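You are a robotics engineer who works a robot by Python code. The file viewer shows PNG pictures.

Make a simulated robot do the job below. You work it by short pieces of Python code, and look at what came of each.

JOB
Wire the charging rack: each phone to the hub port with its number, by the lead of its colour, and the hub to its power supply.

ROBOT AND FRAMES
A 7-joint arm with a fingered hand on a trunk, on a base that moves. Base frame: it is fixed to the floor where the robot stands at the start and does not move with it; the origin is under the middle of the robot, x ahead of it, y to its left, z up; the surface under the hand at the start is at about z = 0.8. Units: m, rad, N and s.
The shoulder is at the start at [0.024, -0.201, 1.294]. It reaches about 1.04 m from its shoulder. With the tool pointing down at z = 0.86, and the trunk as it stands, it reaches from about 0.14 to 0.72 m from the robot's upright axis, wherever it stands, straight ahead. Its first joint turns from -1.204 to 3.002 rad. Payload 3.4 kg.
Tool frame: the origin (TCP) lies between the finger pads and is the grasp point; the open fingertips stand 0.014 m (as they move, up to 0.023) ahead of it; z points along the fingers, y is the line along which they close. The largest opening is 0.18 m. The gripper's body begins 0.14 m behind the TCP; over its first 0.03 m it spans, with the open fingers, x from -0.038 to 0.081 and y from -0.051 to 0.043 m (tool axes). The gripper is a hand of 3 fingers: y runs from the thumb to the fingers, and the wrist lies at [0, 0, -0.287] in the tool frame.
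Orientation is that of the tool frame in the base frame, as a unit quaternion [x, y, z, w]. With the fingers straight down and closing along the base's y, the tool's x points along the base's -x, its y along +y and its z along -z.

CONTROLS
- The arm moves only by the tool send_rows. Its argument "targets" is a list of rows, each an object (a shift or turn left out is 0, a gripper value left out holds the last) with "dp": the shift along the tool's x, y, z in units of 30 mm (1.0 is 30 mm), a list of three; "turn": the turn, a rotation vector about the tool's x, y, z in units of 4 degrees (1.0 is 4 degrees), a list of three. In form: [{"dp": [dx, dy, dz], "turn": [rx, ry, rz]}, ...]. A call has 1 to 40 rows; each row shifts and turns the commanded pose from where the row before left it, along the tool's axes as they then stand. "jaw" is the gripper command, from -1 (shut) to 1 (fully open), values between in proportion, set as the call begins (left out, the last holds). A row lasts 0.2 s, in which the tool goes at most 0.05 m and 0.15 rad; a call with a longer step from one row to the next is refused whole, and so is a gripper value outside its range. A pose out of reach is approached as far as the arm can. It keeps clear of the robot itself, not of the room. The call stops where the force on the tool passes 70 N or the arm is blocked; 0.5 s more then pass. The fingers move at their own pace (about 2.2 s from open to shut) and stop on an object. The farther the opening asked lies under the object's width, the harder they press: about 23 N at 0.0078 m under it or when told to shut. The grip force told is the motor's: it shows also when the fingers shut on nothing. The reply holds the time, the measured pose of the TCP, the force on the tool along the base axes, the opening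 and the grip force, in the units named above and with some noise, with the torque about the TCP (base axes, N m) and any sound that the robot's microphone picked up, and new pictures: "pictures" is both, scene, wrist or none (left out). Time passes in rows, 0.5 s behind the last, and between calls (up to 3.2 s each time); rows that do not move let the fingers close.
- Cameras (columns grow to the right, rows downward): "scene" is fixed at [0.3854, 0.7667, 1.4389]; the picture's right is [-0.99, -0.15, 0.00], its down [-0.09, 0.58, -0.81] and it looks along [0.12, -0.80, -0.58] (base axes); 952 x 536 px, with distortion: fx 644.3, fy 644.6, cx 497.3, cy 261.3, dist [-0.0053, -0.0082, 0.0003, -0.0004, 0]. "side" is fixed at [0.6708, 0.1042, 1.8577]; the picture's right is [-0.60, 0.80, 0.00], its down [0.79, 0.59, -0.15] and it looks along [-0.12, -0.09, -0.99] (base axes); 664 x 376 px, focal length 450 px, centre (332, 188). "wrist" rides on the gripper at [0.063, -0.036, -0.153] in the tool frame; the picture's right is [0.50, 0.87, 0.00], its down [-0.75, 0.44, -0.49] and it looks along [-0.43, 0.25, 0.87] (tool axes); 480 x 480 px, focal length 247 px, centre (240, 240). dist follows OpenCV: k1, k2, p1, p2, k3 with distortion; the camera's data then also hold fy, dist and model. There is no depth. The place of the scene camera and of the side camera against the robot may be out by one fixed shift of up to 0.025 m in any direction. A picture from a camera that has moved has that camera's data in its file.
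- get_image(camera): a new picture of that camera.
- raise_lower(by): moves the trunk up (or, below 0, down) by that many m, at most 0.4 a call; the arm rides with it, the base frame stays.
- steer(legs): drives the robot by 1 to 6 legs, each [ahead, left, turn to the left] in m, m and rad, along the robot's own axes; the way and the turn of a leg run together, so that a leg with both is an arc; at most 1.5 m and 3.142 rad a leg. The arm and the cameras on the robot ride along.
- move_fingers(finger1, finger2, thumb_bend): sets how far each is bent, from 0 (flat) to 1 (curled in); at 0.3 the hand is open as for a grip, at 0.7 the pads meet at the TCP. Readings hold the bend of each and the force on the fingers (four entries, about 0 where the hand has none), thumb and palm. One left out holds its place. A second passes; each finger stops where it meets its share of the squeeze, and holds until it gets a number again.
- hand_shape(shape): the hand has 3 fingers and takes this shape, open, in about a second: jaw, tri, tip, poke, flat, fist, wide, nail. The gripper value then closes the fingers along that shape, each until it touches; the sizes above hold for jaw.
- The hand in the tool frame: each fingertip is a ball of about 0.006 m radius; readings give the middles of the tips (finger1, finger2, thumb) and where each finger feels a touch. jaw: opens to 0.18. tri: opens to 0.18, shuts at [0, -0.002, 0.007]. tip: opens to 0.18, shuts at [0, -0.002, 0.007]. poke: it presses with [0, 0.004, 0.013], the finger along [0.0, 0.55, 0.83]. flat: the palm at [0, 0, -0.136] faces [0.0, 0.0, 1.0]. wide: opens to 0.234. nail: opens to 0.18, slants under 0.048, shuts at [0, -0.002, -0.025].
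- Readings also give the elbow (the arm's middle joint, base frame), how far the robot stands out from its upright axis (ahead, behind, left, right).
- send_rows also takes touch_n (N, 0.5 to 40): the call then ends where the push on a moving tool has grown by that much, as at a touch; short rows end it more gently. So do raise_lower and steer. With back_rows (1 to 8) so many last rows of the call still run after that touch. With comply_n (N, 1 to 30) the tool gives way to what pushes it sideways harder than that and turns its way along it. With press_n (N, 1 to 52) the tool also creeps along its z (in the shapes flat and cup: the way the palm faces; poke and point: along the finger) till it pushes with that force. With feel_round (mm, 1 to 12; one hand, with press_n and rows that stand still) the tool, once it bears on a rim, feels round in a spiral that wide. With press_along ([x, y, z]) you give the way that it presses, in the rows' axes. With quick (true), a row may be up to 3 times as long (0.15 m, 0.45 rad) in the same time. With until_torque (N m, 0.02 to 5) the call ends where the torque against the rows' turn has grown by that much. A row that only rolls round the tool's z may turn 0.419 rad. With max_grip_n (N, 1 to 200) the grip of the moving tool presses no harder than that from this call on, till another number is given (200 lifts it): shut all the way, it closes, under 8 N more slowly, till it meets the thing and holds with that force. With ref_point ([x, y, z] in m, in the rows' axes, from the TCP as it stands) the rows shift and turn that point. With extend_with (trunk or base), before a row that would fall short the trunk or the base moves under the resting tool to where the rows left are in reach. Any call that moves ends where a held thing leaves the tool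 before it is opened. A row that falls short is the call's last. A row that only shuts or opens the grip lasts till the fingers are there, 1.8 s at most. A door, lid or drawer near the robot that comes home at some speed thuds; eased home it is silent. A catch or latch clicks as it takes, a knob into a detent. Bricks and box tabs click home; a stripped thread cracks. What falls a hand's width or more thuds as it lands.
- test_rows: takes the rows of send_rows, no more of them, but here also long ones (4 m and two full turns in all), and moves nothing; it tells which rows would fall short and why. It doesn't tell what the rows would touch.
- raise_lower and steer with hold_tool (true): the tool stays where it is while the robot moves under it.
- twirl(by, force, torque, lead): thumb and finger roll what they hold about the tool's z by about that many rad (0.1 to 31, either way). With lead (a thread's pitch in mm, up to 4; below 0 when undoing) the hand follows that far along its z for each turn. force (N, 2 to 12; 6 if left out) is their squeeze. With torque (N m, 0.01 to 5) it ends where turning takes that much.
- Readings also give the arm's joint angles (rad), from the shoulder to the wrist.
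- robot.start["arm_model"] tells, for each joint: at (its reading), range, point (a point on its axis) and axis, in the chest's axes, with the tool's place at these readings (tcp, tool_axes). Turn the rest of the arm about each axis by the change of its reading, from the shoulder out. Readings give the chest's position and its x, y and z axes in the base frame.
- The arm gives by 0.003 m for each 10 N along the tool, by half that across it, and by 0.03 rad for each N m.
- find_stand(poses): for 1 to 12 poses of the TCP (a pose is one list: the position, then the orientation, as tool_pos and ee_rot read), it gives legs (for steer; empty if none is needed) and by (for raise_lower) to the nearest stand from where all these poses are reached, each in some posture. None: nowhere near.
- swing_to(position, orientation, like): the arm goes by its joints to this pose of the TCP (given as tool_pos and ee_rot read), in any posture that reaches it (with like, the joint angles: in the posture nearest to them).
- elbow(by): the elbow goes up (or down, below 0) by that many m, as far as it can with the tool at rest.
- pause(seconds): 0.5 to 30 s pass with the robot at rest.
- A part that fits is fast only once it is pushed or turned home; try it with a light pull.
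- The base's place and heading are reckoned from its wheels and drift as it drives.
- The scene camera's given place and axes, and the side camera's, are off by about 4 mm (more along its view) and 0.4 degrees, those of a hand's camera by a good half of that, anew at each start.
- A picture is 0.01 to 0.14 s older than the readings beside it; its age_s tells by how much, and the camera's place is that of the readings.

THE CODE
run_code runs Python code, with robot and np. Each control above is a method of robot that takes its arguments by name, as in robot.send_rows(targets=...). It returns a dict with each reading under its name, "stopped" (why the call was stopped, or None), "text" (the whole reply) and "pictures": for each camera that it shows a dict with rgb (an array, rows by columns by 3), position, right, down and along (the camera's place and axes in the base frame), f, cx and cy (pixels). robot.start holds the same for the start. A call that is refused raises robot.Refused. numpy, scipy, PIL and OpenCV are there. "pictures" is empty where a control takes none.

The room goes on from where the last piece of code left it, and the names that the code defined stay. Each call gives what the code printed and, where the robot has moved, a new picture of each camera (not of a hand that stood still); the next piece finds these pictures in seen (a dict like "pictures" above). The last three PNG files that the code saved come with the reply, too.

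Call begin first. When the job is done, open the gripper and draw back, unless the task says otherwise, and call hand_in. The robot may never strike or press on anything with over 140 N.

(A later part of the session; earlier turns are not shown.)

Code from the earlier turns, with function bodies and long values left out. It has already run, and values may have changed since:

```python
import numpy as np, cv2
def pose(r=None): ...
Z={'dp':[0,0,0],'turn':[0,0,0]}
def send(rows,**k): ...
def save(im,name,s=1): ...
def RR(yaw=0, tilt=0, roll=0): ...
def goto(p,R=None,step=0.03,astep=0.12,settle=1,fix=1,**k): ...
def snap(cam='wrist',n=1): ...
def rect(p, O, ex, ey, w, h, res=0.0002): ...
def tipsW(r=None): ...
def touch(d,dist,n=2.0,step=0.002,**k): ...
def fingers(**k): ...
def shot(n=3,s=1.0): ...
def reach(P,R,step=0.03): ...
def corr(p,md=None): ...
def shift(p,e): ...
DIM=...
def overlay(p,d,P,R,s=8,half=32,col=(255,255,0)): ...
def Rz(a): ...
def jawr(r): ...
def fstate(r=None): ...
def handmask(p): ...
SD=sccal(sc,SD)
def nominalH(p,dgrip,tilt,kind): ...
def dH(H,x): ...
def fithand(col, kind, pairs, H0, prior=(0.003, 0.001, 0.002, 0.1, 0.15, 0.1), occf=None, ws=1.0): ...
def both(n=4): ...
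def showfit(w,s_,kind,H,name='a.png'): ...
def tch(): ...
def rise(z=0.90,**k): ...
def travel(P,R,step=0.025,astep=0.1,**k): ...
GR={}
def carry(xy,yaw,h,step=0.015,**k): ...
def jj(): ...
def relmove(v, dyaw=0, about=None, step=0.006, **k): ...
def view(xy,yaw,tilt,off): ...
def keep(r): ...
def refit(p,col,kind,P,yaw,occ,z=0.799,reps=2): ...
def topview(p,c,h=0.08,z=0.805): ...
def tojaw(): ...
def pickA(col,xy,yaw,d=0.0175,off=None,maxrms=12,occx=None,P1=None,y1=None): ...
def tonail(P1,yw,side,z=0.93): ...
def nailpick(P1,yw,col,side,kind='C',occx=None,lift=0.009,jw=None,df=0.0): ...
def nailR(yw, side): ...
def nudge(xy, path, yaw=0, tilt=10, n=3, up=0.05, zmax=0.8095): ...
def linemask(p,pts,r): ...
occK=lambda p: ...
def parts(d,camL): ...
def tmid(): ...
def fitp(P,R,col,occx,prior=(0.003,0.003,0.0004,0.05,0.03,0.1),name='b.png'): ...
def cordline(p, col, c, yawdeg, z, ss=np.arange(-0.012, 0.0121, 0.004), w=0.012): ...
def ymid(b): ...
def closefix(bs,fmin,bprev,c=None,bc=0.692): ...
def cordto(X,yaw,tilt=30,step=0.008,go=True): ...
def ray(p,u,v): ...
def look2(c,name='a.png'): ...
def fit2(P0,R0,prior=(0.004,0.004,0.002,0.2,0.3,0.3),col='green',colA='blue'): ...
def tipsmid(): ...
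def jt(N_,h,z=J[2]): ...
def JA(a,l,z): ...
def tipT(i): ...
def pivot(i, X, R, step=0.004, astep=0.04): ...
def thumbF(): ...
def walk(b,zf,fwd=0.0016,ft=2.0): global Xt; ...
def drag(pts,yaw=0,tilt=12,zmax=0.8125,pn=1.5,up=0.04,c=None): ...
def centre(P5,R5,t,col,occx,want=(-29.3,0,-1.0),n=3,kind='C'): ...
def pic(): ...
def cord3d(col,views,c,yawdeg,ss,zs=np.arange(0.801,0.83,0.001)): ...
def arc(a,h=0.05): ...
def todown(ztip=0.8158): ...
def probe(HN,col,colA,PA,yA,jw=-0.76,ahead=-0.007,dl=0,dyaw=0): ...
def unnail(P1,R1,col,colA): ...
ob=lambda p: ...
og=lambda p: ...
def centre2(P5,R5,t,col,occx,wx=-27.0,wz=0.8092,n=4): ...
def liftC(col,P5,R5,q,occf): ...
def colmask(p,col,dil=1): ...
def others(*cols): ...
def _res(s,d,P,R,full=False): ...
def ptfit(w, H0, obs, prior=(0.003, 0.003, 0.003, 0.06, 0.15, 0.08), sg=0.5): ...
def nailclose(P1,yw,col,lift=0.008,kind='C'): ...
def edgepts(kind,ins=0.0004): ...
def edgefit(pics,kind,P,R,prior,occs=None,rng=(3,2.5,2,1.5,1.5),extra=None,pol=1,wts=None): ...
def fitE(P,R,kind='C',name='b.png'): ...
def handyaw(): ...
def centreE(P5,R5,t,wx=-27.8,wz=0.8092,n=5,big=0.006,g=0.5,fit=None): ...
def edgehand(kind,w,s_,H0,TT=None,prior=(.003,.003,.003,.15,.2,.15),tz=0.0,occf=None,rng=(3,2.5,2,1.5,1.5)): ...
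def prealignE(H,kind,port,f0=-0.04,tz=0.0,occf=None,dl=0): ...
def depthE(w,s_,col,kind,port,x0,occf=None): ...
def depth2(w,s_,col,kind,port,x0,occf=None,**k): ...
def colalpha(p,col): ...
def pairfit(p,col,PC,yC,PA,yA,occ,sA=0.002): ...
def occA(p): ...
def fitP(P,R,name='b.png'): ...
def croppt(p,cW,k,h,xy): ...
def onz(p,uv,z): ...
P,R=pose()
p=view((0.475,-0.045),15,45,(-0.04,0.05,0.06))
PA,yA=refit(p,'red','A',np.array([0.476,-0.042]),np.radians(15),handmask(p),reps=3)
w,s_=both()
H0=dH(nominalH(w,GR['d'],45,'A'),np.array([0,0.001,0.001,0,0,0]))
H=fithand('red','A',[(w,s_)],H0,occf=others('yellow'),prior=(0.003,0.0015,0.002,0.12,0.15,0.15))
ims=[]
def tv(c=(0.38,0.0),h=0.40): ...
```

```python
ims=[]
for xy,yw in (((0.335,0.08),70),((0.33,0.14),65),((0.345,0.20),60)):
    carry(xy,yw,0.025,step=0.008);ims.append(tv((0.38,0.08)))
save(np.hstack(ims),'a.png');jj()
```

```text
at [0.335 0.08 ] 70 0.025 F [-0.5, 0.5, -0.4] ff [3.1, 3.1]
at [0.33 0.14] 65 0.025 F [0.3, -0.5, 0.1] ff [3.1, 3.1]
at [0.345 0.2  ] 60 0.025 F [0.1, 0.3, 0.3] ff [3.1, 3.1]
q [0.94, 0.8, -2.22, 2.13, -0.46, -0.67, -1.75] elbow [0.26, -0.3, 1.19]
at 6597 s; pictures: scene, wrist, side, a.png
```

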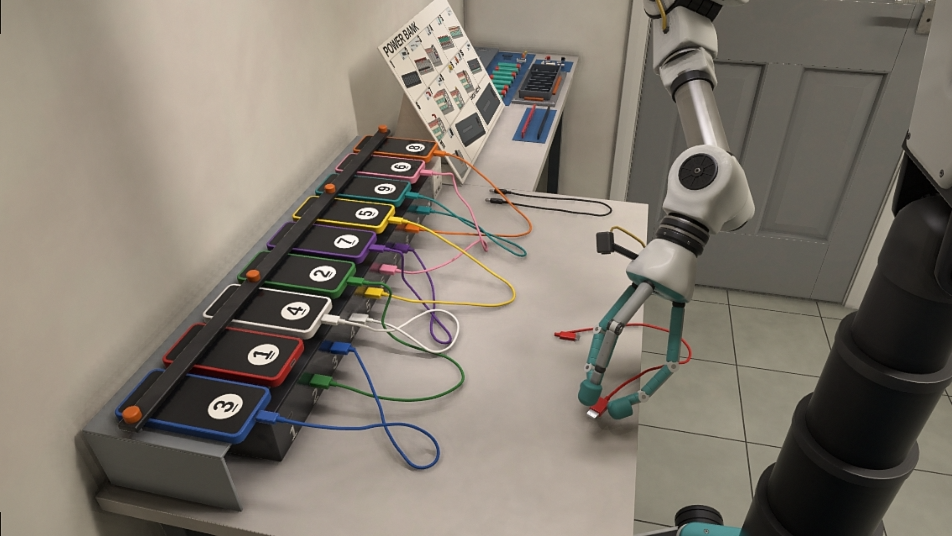

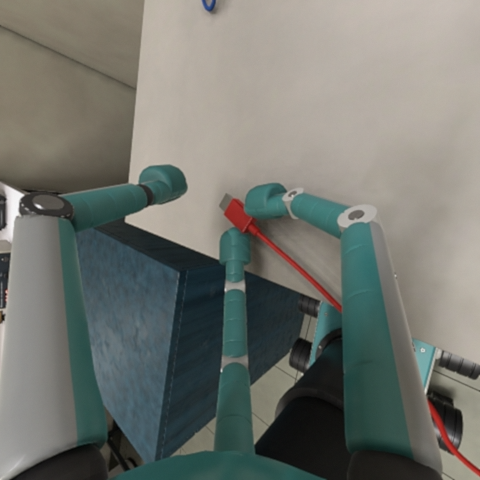

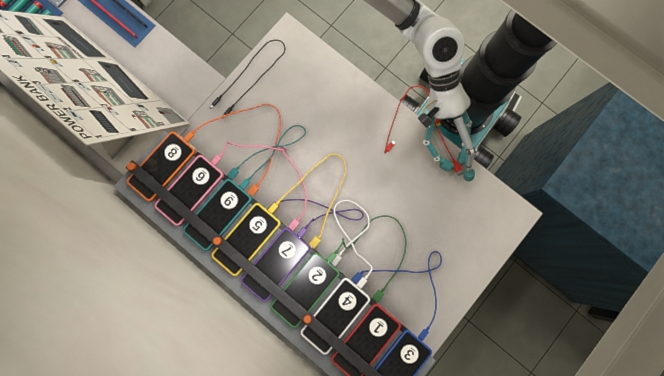

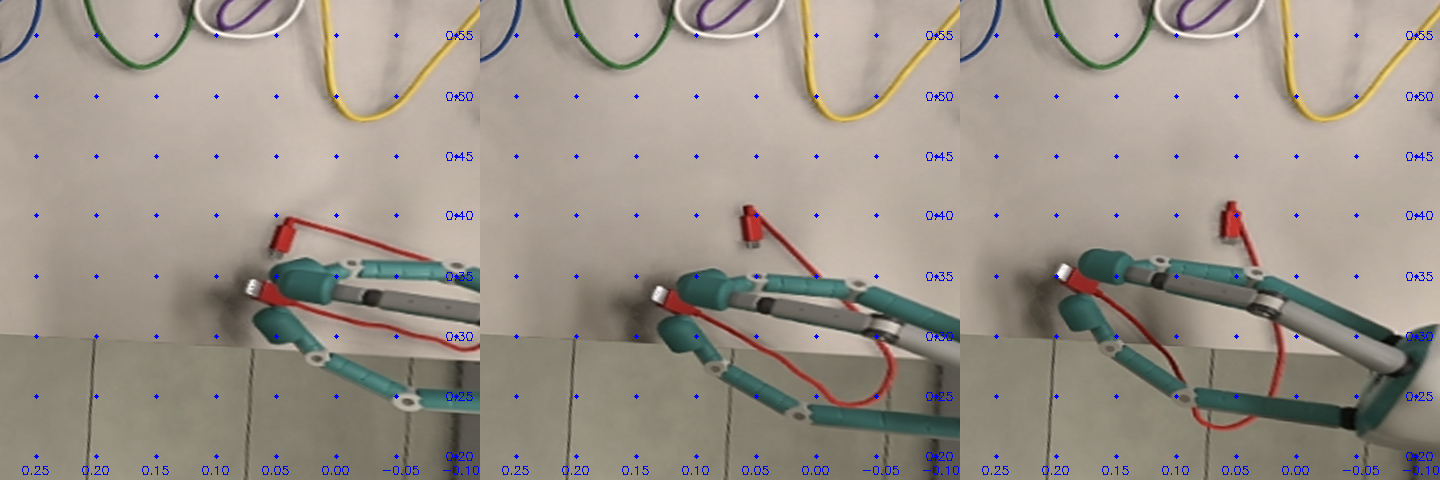

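```python
ims=[]
for xy,yw in (((0.40,0.19),40),((0.46,0.17),20),((0.50,0.14),10)):
    carry(xy,yw,0.03,step=0.008);ims.append(tv((0.40,0.12)))
save(np.hstack(ims),'a.png');jj()
```

```text
at [0.4  0.19] 40 0.03 F [0.7, -0.1, 0.3] ff [3.1, 3.1]
at [0.46 0.17] 20 0.03 F [0.3, -0.1, 0.2] ff [3.1, 3.1]
at [0.5  0.14] 10 0.03 F [0.5, 0.6, 0.1] ff [3.0, 3.0]
q [0.79, 0.62, -1.91, 2.03, -0.23, -1.32, -1.38] elbow [0.28, -0.24, 1.14]
at 6603 s; pictures: scene, wrist, side, a.png
```

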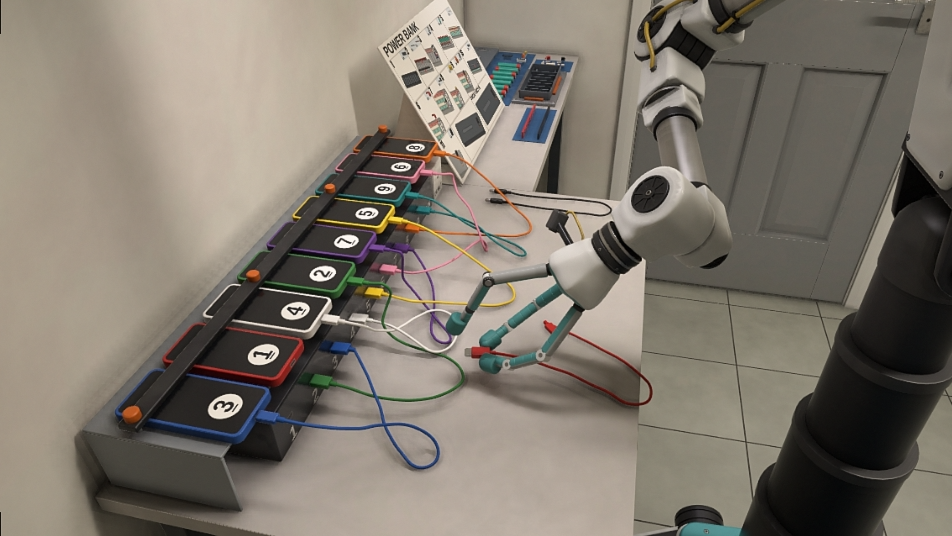

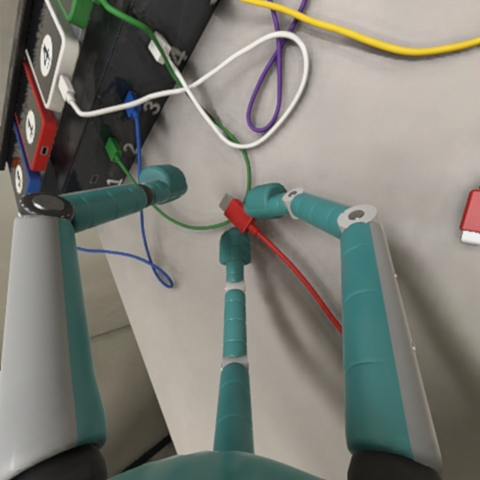

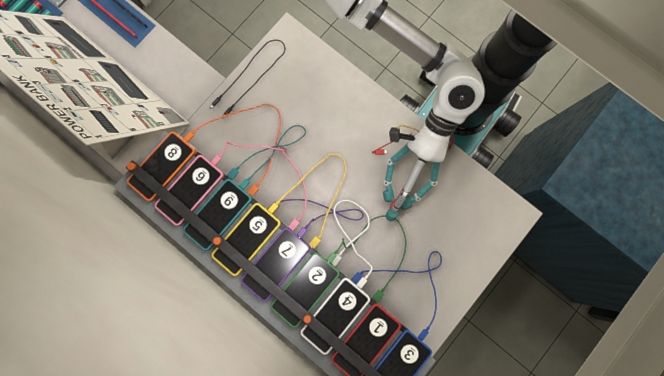

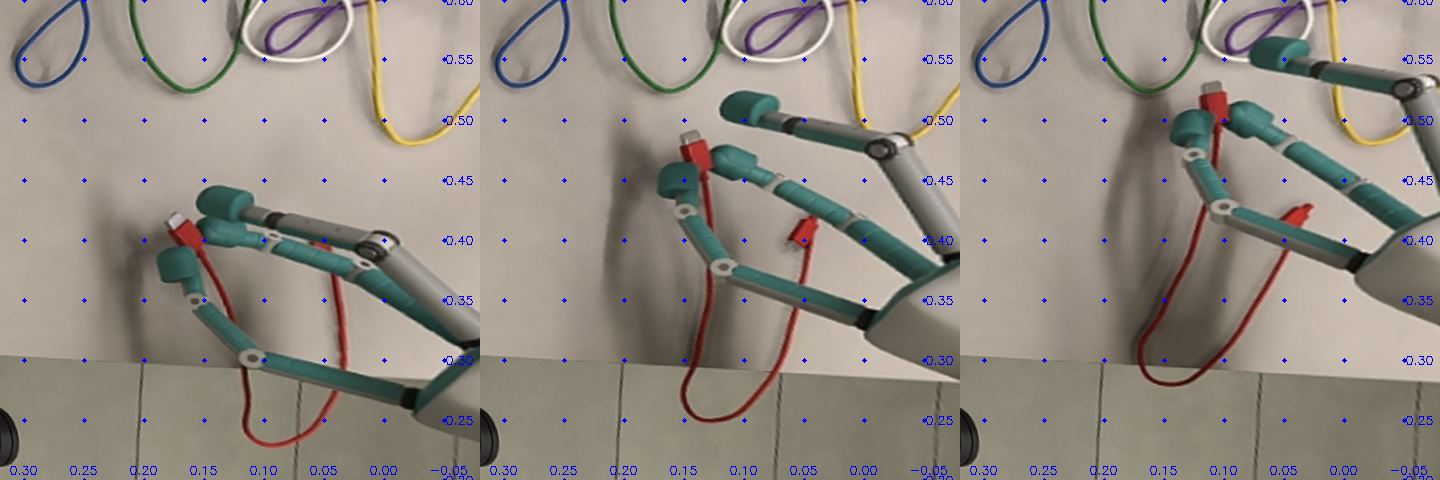

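```python
ims=[]
for xy,yw in (((0.485,0.19),15),((0.465,0.235),20)):
    carry(xy,yw,0.025,step=0.008);ims.append(tv((0.40,0.15)))
carry((0.465,0.235),20,0.008,step=0.005)
r=touch([0,0,-1],0.012,n=1.2,step=0.0012);print(r['stopped'],tipsW()[:2,2].round(4))
fingers(finger1=0.64,finger2=0.64);fingers(finger1=0.64,finger2=0.64);fstate()
P,R=pose();goto(P+[0,0,0.012],R,fix=0,step=0.003);rise(0.9);send([Z]*8,jaw=jawr(0.021),max_grip_n=30)
p=view((0.475,0.24),20,45,(-0.05,0.055,0.06))
PA,yA=refit(p,'red','A',np.array([0.478,0.240]),np.radians(18),handmask(p),reps=3)
ims.append(tv((0.40,0.15)));save(np.hstack(ims),'a.png');save(overlay(p,DIM['A'],PA,Rz(yA),8,40),'b.png');jj()
```

```text
at [0.485 0.19 ] 15 0.025 F [-0.5, 0.6, -0.8] ff [3.1, 3.1]
at [0.465 0.235] 20 0.025 F [-1.3, 0.1, -0.1] ff [3.1, 3.0]
at [0.465 0.235] 20 0.008 F [-0.3, -1.1, -0.7] ff [3.1, 2.9]
stopped in row 10: the force on the tool changed by as much as was asked; the commanded pose now lies on the row's line, as far along as the tool got [0.8065 0.8071]
tips [[17.4, 8.2, 5.9], [-18.9, 8.6, 5.3], [0.3, -44.9, 6.2]] f 2.8 1.8 0.0 g 2.1 w 0.041 F [-0.62, -0.53, 4.59] z 0.8166
STOPPED: stopped in row 4: the held thing left the tool; the commanded pose is now the measured one
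refit red A [0.478  0.2406] 21.0 rms 6.8
q [0.72, 0.35, -1.96, 2.03, -0.24, -1.49, -1.48] elbow [0.28, -0.15, 1.09]
at 6621 s; pictures: scene, wrist, side, a.png, b.png
```

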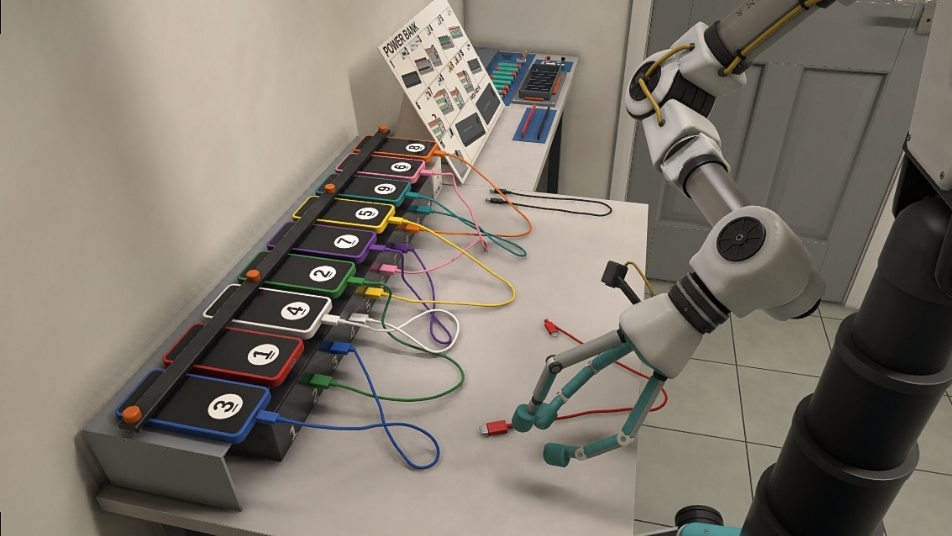

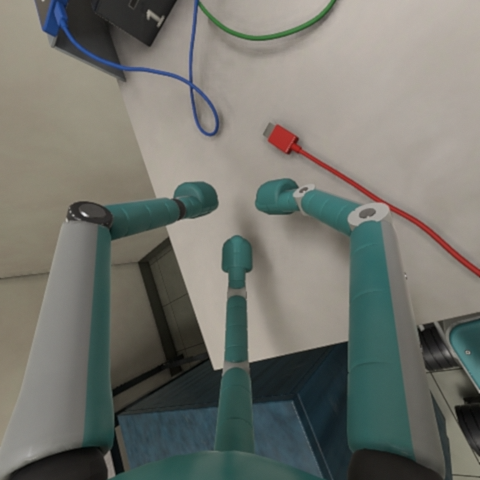

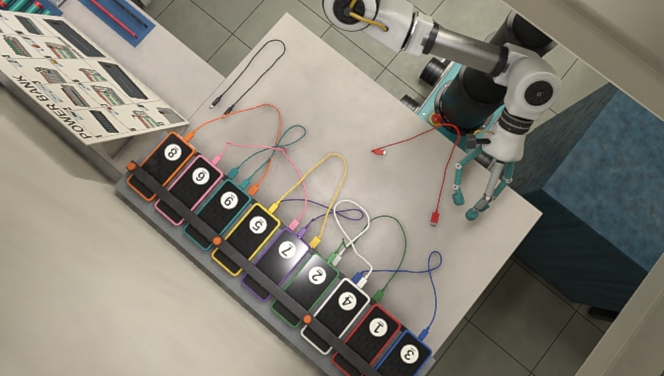

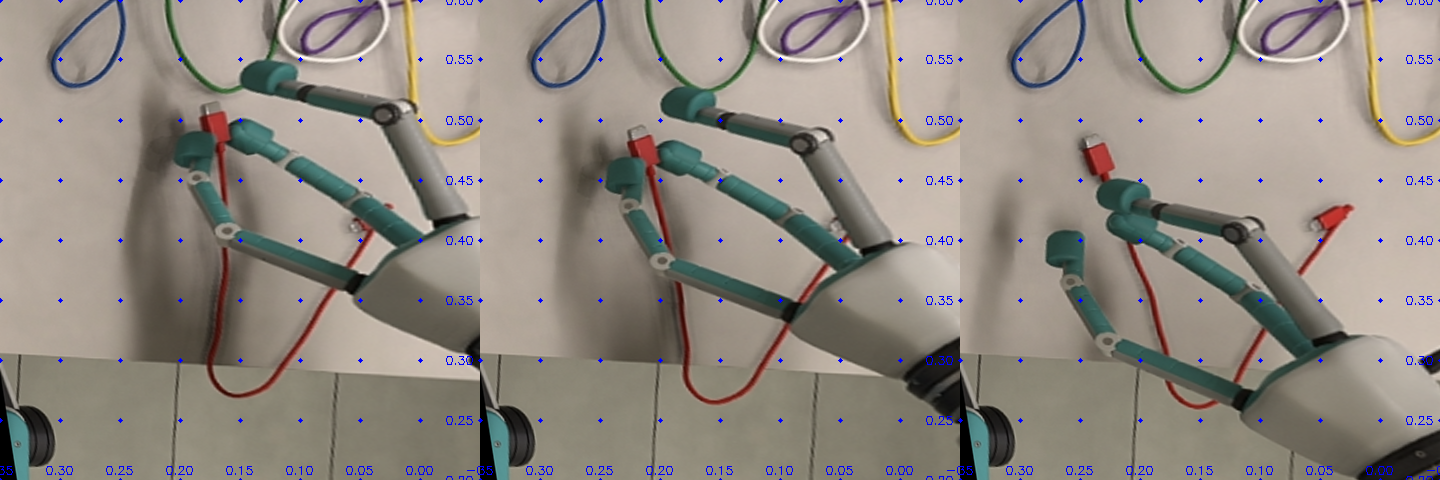

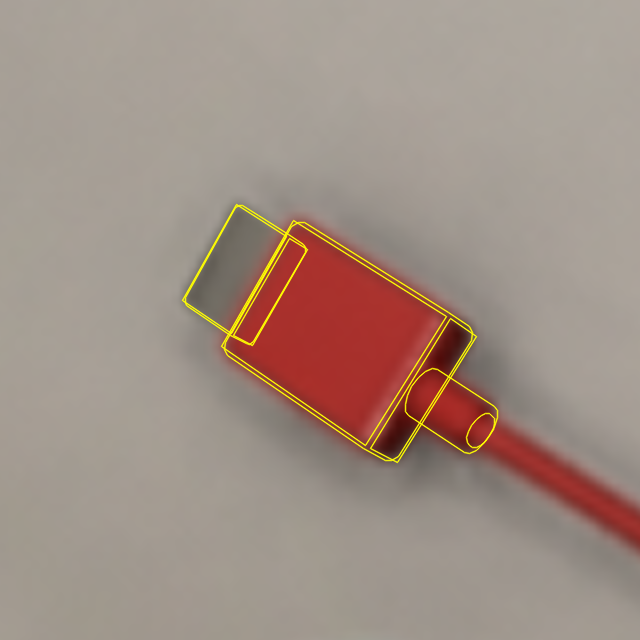

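```python
travel([0.45,0.15,0.93],RR(10,30,-90),step=0.02)
travel([0.42,0.09,0.87],RR(10,20,-90),step=0.015);p=corr(shot(3,0.8));jj()
PC,yC=refit(p,'red','C',np.array([0.414,0.048]),np.radians(120),handmask(p),reps=3)
save(np.hstack([topview(p,(0.41,0.05),0.12,0.803),overlay(p,DIM['C'],PC,Rz(yC),8,40)]),'a.png')
```

```text
q [0.83, 0.75, -1.72, 2.31, 0.37, -1.46, -1.63] elbow [0.27, -0.28, 1.17]
refit red C [0.4109 0.0522] 117.9 rms 11.1
at 6625 s; pictures: scene, wrist, side, a.png
```

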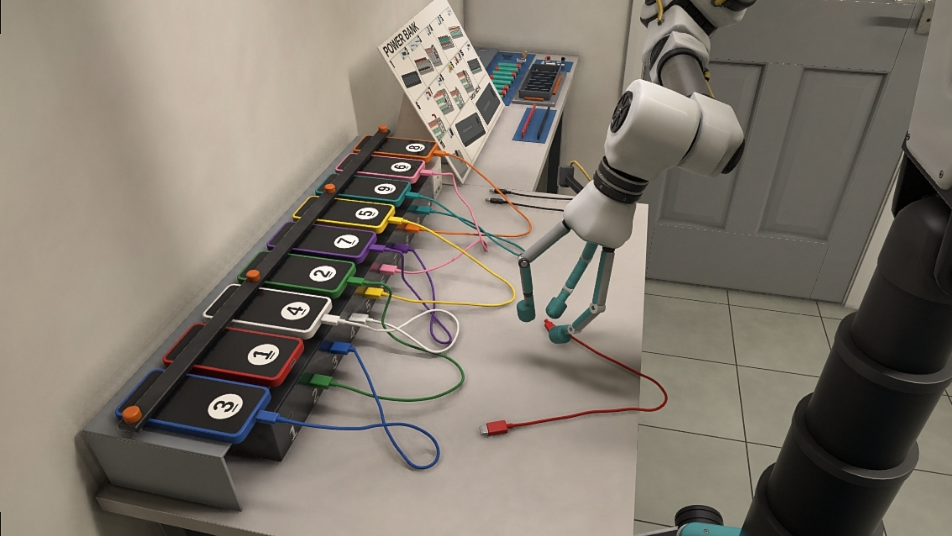

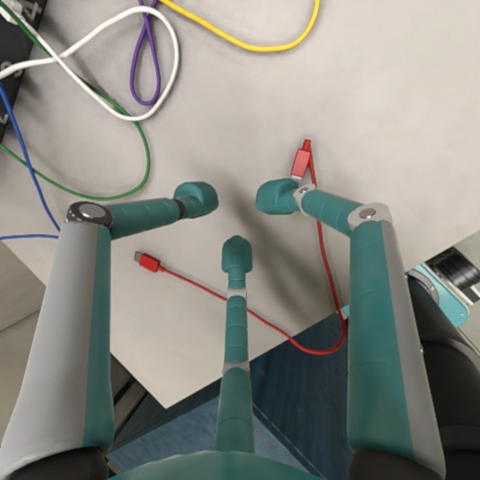

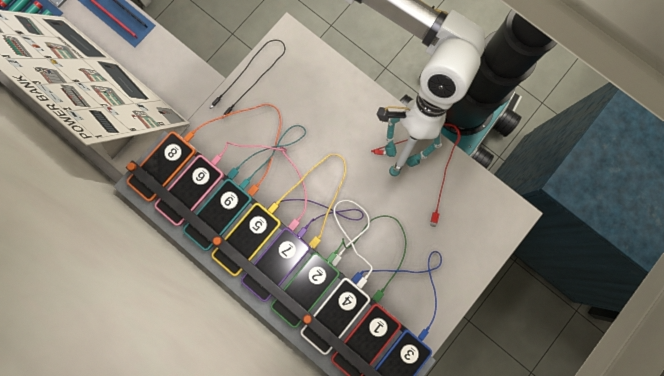

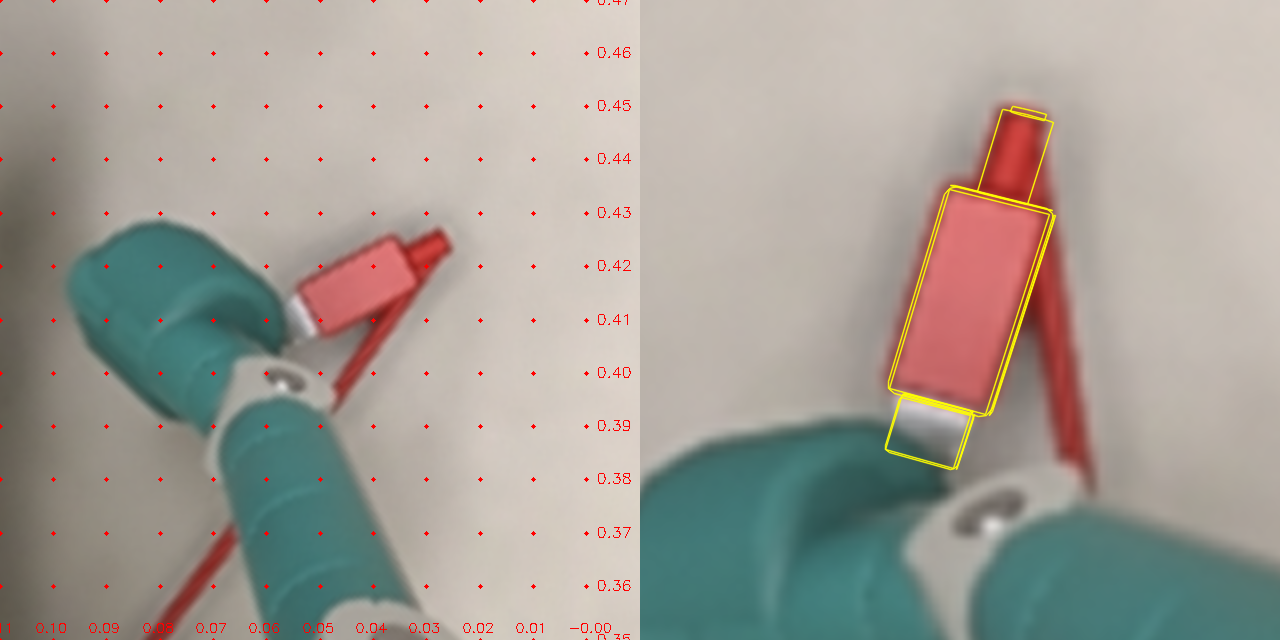

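```python
rise(0.9)
pts=np.array([(0.386,0.080),(0.388,0.048),(0.399,0.040),(0.4115,0.050),(0.425,0.054),(0.4385,0.050)])
nudge(pts[0],list(np.diff(pts,axis=0)),yaw=0,n=4)
rise(0.9);tojaw()
travel([0.42,0.10,0.87],RR(10,25,-90),step=0.015);p=corr(shot(3,0.8));jj()
save(np.hstack([topview(p,(0.42,0.04),0.12,0.803),cv2.resize(tv((0.40,0.15)),(640,640))]),'a.png')
```

```text
down True [0.3835 0.0774 0.8061]
None [0.3, -1.2, 0.0] [0.3886 0.0464 0.8071]
None [0.1, 0.7, 0.6] [0.3982 0.0361 0.8071]
None [-1.3, -0.8, 2.1] [0.4099 0.0479 0.8065]
None [-1.9, -1.1, 2.4] [0.4228 0.0532 0.8073]
None [-1.1, 0.5, 2.4] [0.4358 0.0481 0.8075]
q [0.79, 0.73, -1.76, 2.31, 0.22, -1.48, -1.59] elbow [0.26, -0.28, 1.16]
at 6653 s; pictures: scene, wrist, side, a.png
```

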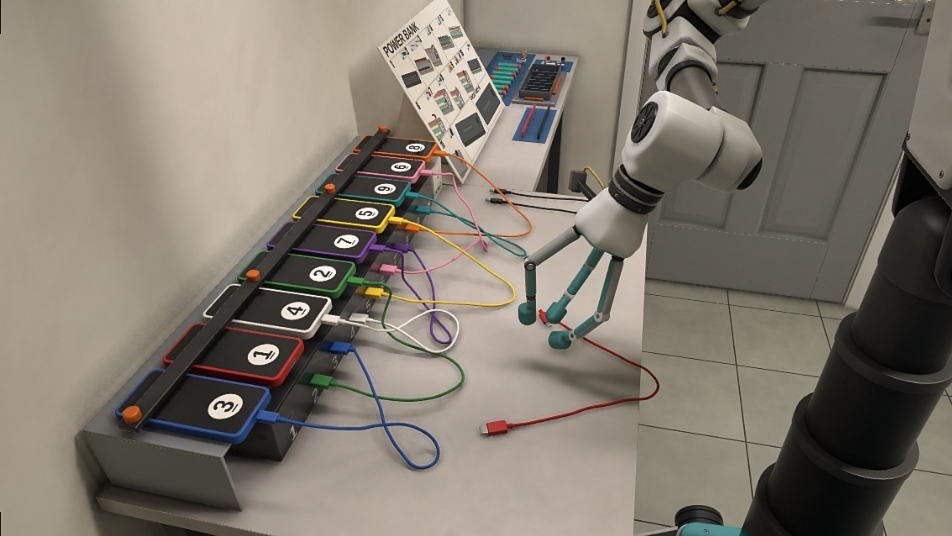

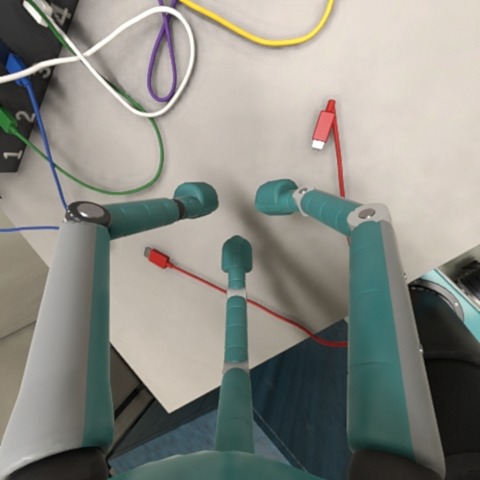

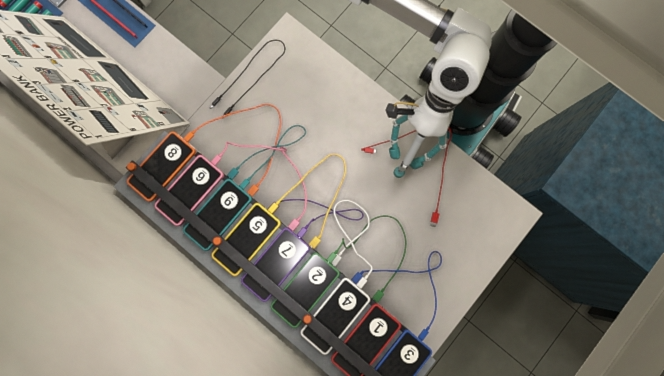

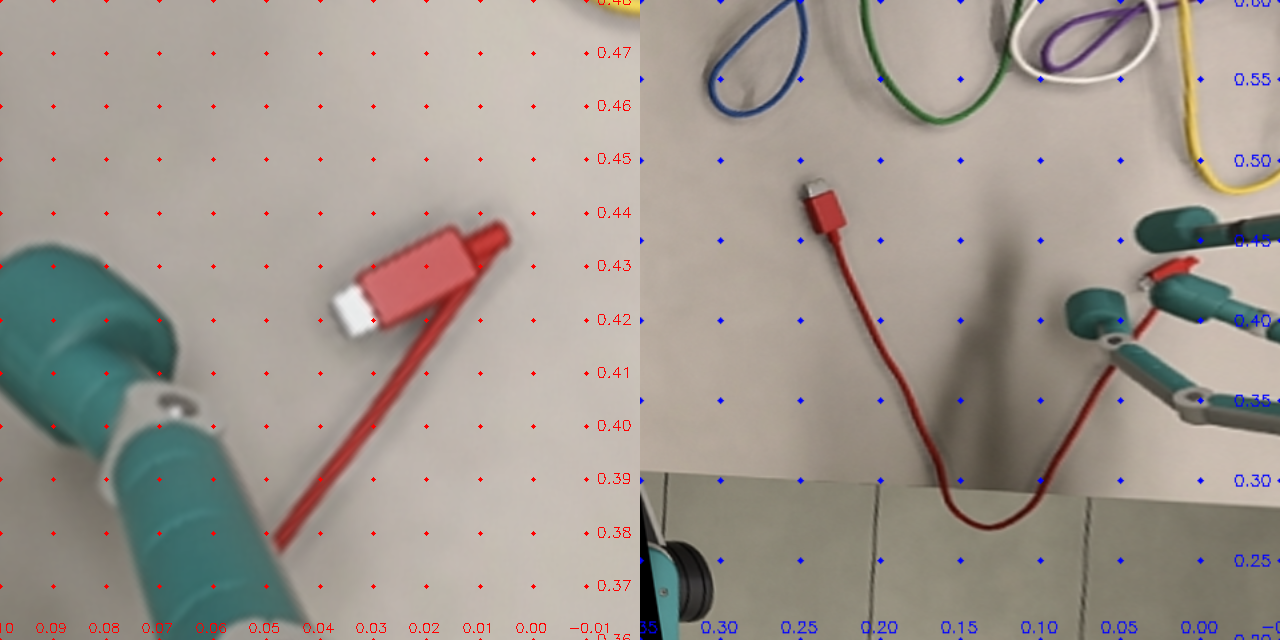

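```python
rise(0.9)
drag([(0.393,0.0375),(0.375,0.040),(0.357,0.044),(0.340,0.05)],yaw=20,tilt=10,pn=2.0)
rise(0.9);tojaw()
travel([0.41,0.11,0.87],RR(10,25,-90),step=0.015);p=corr(shot(3,0.8));jj()
save(np.hstack([topview(p,(0.40,0.03),0.12,0.803),cv2.resize(tv((0.40,0.15)),(640,640))]),'a.png')
```

```text
down True [0.3921 0.0388 0.808 ] [0.0, 0.0, 0.0, 0.0, 0.0, 0.0]
None [1.6, -0.3, 2.8] [0.3763 0.0362 0.8108] 0.0
None [0.6, 0.6, -0.4] [0.3557 0.0451 0.8092] 0.0
None [1.2, -0.6, 3.2] [0.3409 0.0504 0.8078] 0.0
q [0.16, 0.52, -1.11, 2.27, -0.01, -1.63, -2.13] elbow [0.11, -0.21, 1.03]
at 6680 s; pictures: scene, wrist, side, b.png, a.png
```

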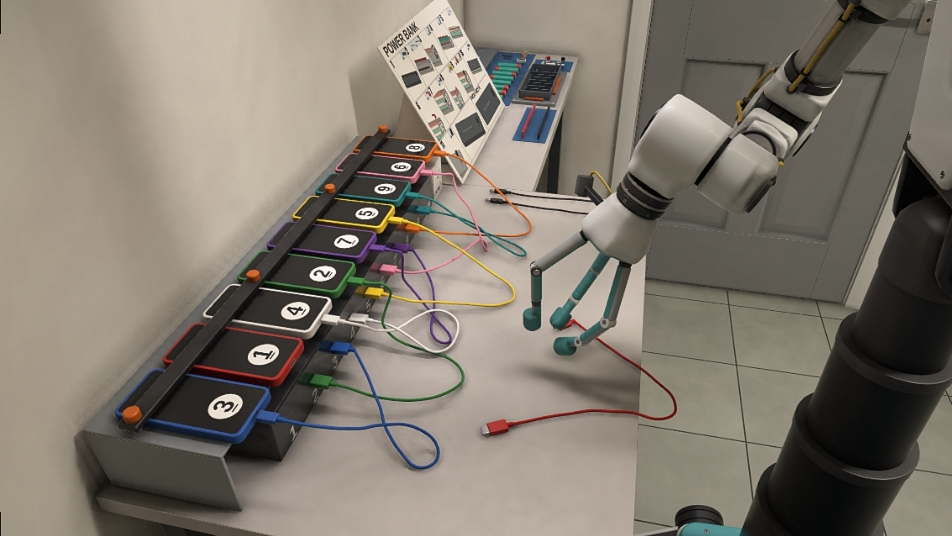

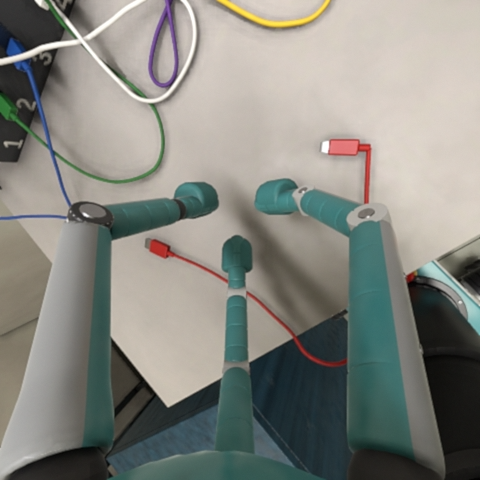

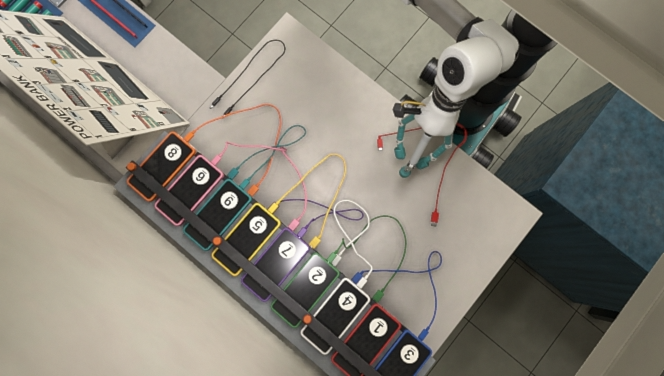

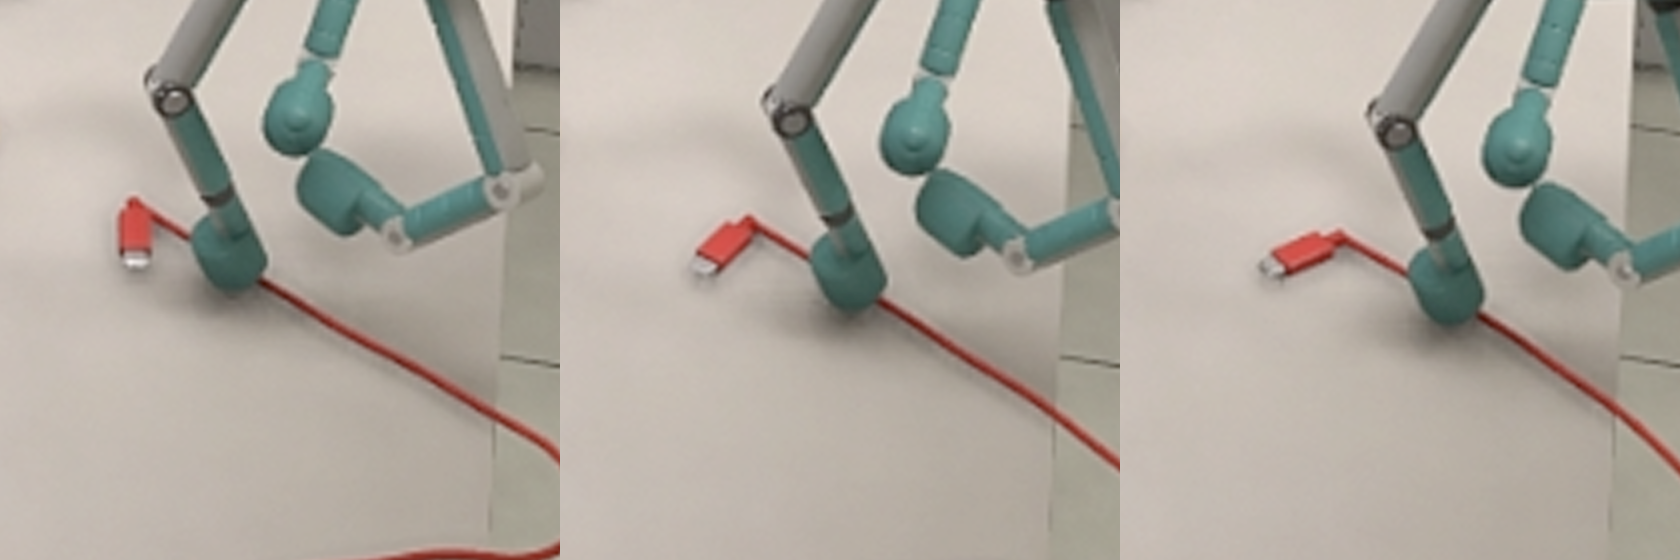

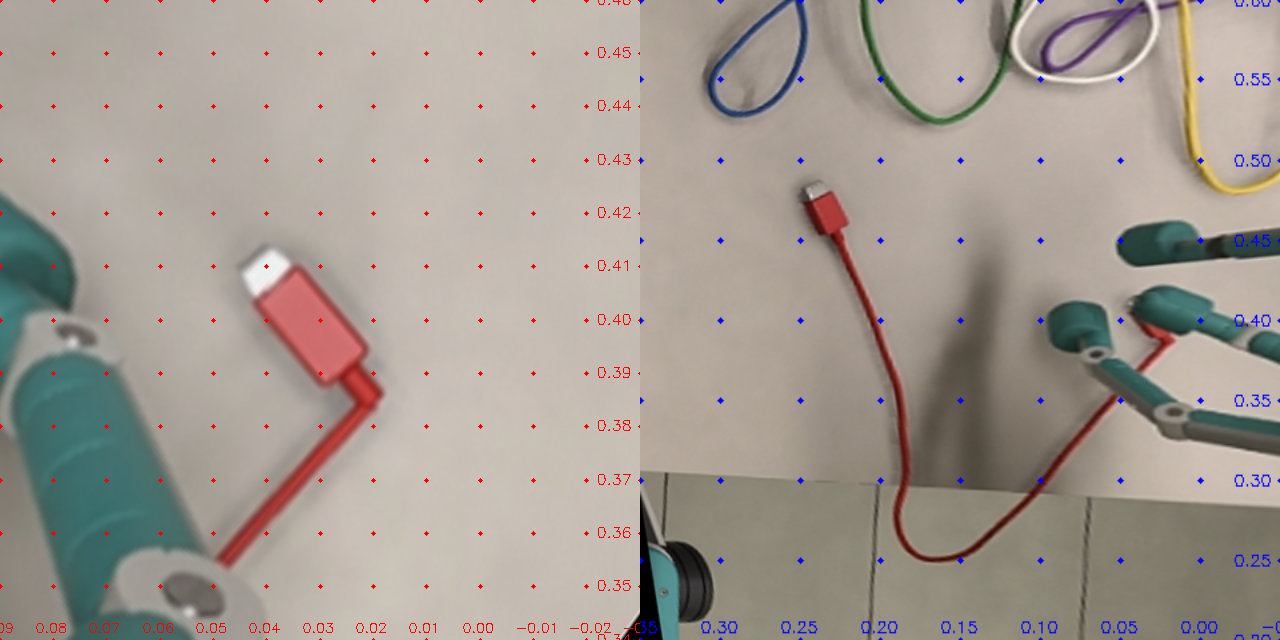

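```python
PC,yC=refit(p,'red','C',np.array([0.407,0.038]),np.radians(41),handmask(p),reps=3)
rise(0.92);r=keep(robot.elbow(by=0.15));jj()
p=view(PC[:2],np.degrees(yC),45,(-0.04,0.055,0.06));jj()
PC,yC=refit(p,'red','C',PC,yC,handmask(p),reps=3)
tonail(PC,yC,2)
HN=nailpick(PC+Rz(yC).apply([-0.001,0,0]),yC,'red',2)
```

```text
refit red C [0.4069 0.0381] 38.7 rms 11.2
q [0.9, 0.71, -1.78, 2.44, 0.3, -1.59, -1.53] elbow [0.29, -0.27, 1.18]
q [0.64, 1.16, -2.0, 2.25, -0.68, -0.76, -1.58] elbow [0.15, -0.38, 1.23]
refit red C [0.4078 0.0379] 38.7 rms 9.2
Traceback (most recent call last):
  File "code674", line 5, in <module>
    tonail(PC,yC,2)
    ~~~~~~^^^^^^^^^
  File "code211", line 2, in tonail
    rise(z-0.02);R,b=nailR(yw,side);travel(np.r_[P1[:2]+[-0.02,0],z],R,step=0.02,astep=0.12)
                                    ~~~~~~^^^^^^^^^^^^^^^^^^^^^^^^^^^^^^^^^^^^^^^^^^^^^^^^^^
  File "code81", line 6, in travel
    if not ok: raise Bad(tx)
               ^^^^^^^^^^^^^
Bad: would fall short: row 4, 5 (row 4: joint 3, 4 at its end (1 is at the shoulder); short by 0.007 m and 0.122 rad; another posture of the arm reaches the last pose; with extend_with the robot looks for a place from which the rows are in reach)
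at 6688 s; pictures: scene, wrist, side
```

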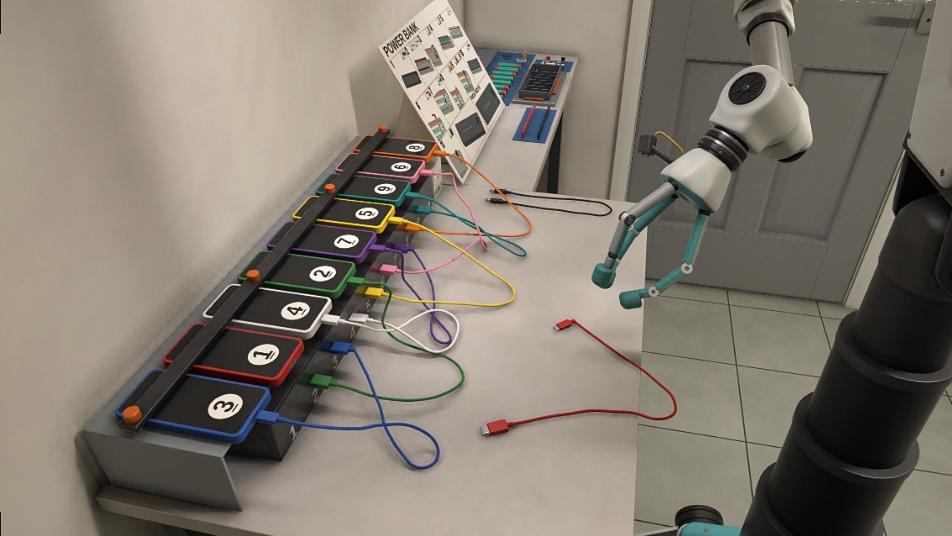

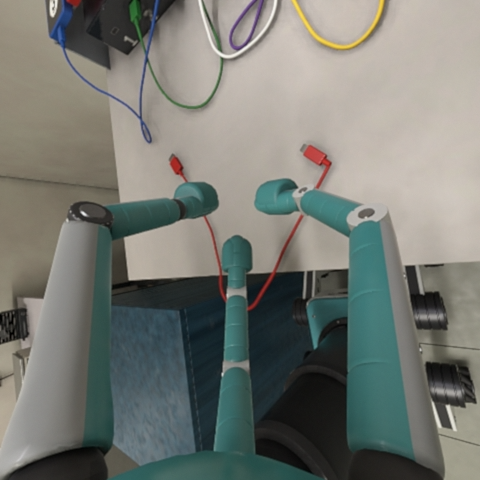

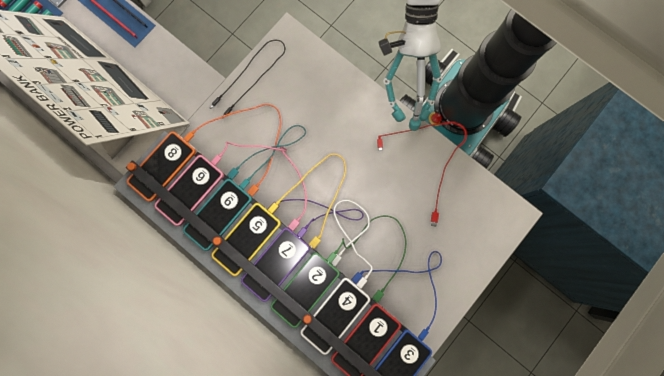

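```python
R,b=nailR(yC,2);print(R.as_matrix().round(2),b)
travel([0.48,0.06,0.92],RR(30,30,-90),step=0.02);jj()
travel([0.48,0.06,0.92],R,step=0.02,astep=0.12);jj()
print(reach(np.r_[PC[:2]-[0.01,0],0.90],R)); print(reach(np.r_[PC[:2]-[0.01,0],0.81],R))
```

```text
[[ 0.93 -0.36  0.  ]
 [-0.36 -0.93  0.  ]
 [-0.    0.   -1.  ]] [ 0.003   0.0018 -0.025 ]
q [1.13, 0.98, -1.92, 2.35, 0.34, -1.04, -1.93] elbow [0.26, -0.35, 1.27]
q [1.52, 0.67, -2.01, 2.13, 1.26, -1.19, -2.82] elbow [0.36, -0.26, 1.35]
(True, 'every row is in reach')
(True, 'every row is in reach')
at 6693 s; pictures: scene, wrist, side
```

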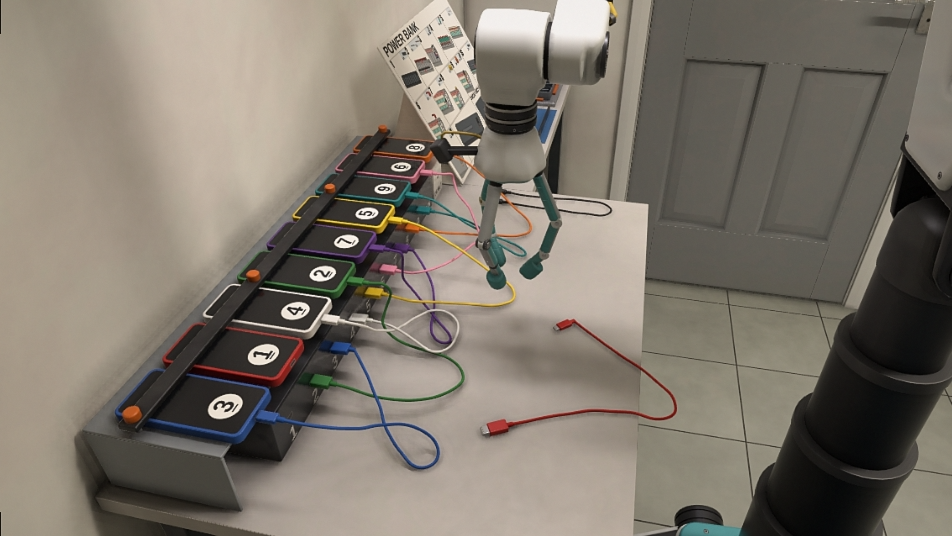

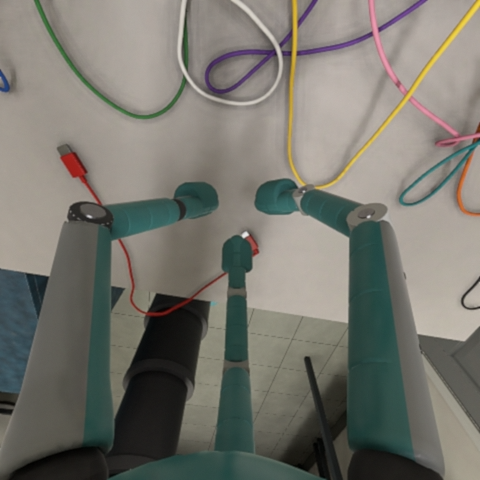

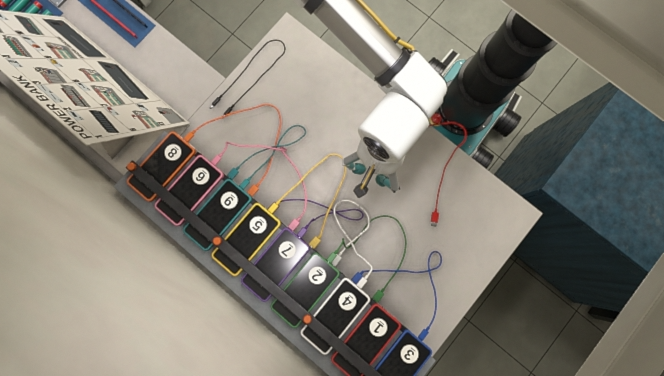

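```python
tonail(PC,yC,2,z=0.91)
HN=nailpick(PC+Rz(yC).apply([-0.001,0,0]),yC,'red',2);jj()
```

```text
q [1.48, 0.78, -2.11, 2.38, 1.06, -1.23, -2.63] elbow [0.33, -0.29, 1.33]
refit red C [0.4071 0.0387] 39.5 rms 7.4
recheck [ 0.6 -1.1  0. ]
down True [0.8092 0.8085 0.8099]
tips [[15.1, 8.4, -25.3], [-14.4, 7.9, -24.5], [-0.1, -16.9, -25.8]] f 0.0 0.1 0.0 g 0.1 w 0.0218 F [0.4, -0.74, 3.24] z 0.7827
tips [[12.1, 8.0, -25.1], [-10.6, 5.3, -26.6], [0.4, -12.1, -26.0]] f 6.5 2.6 4.3 g 5.8 w 0.0145 F [0.04, -0.83, 5.0] z 0.7818
tips [[12.1, 8.0, -25.1], [-11.6, 5.1, -26.1], [0.0, -11.9, -25.5]] f 4.3 1.3 3.3 g 3.2 w 0.0137 F [-0.01, 0.18, 0.07] z 0.7879
[[0.0083, 0.0062, -0.0246], [-0.0053, 0.0065, -0.0214], [0.002, -0.0066, -0.0264]]
pose [0.4037 0.0374 0.8097] yaw,pitch(down),roll [42.  -5.5 -4.4] rms 8.5
q [1.27, 0.7, -2.18, 2.12, 0.87, -1.07, -2.67] elbow [0.34, -0.27, 1.27]
at 6712 s; pictures: scene, wrist, side, a.png
```

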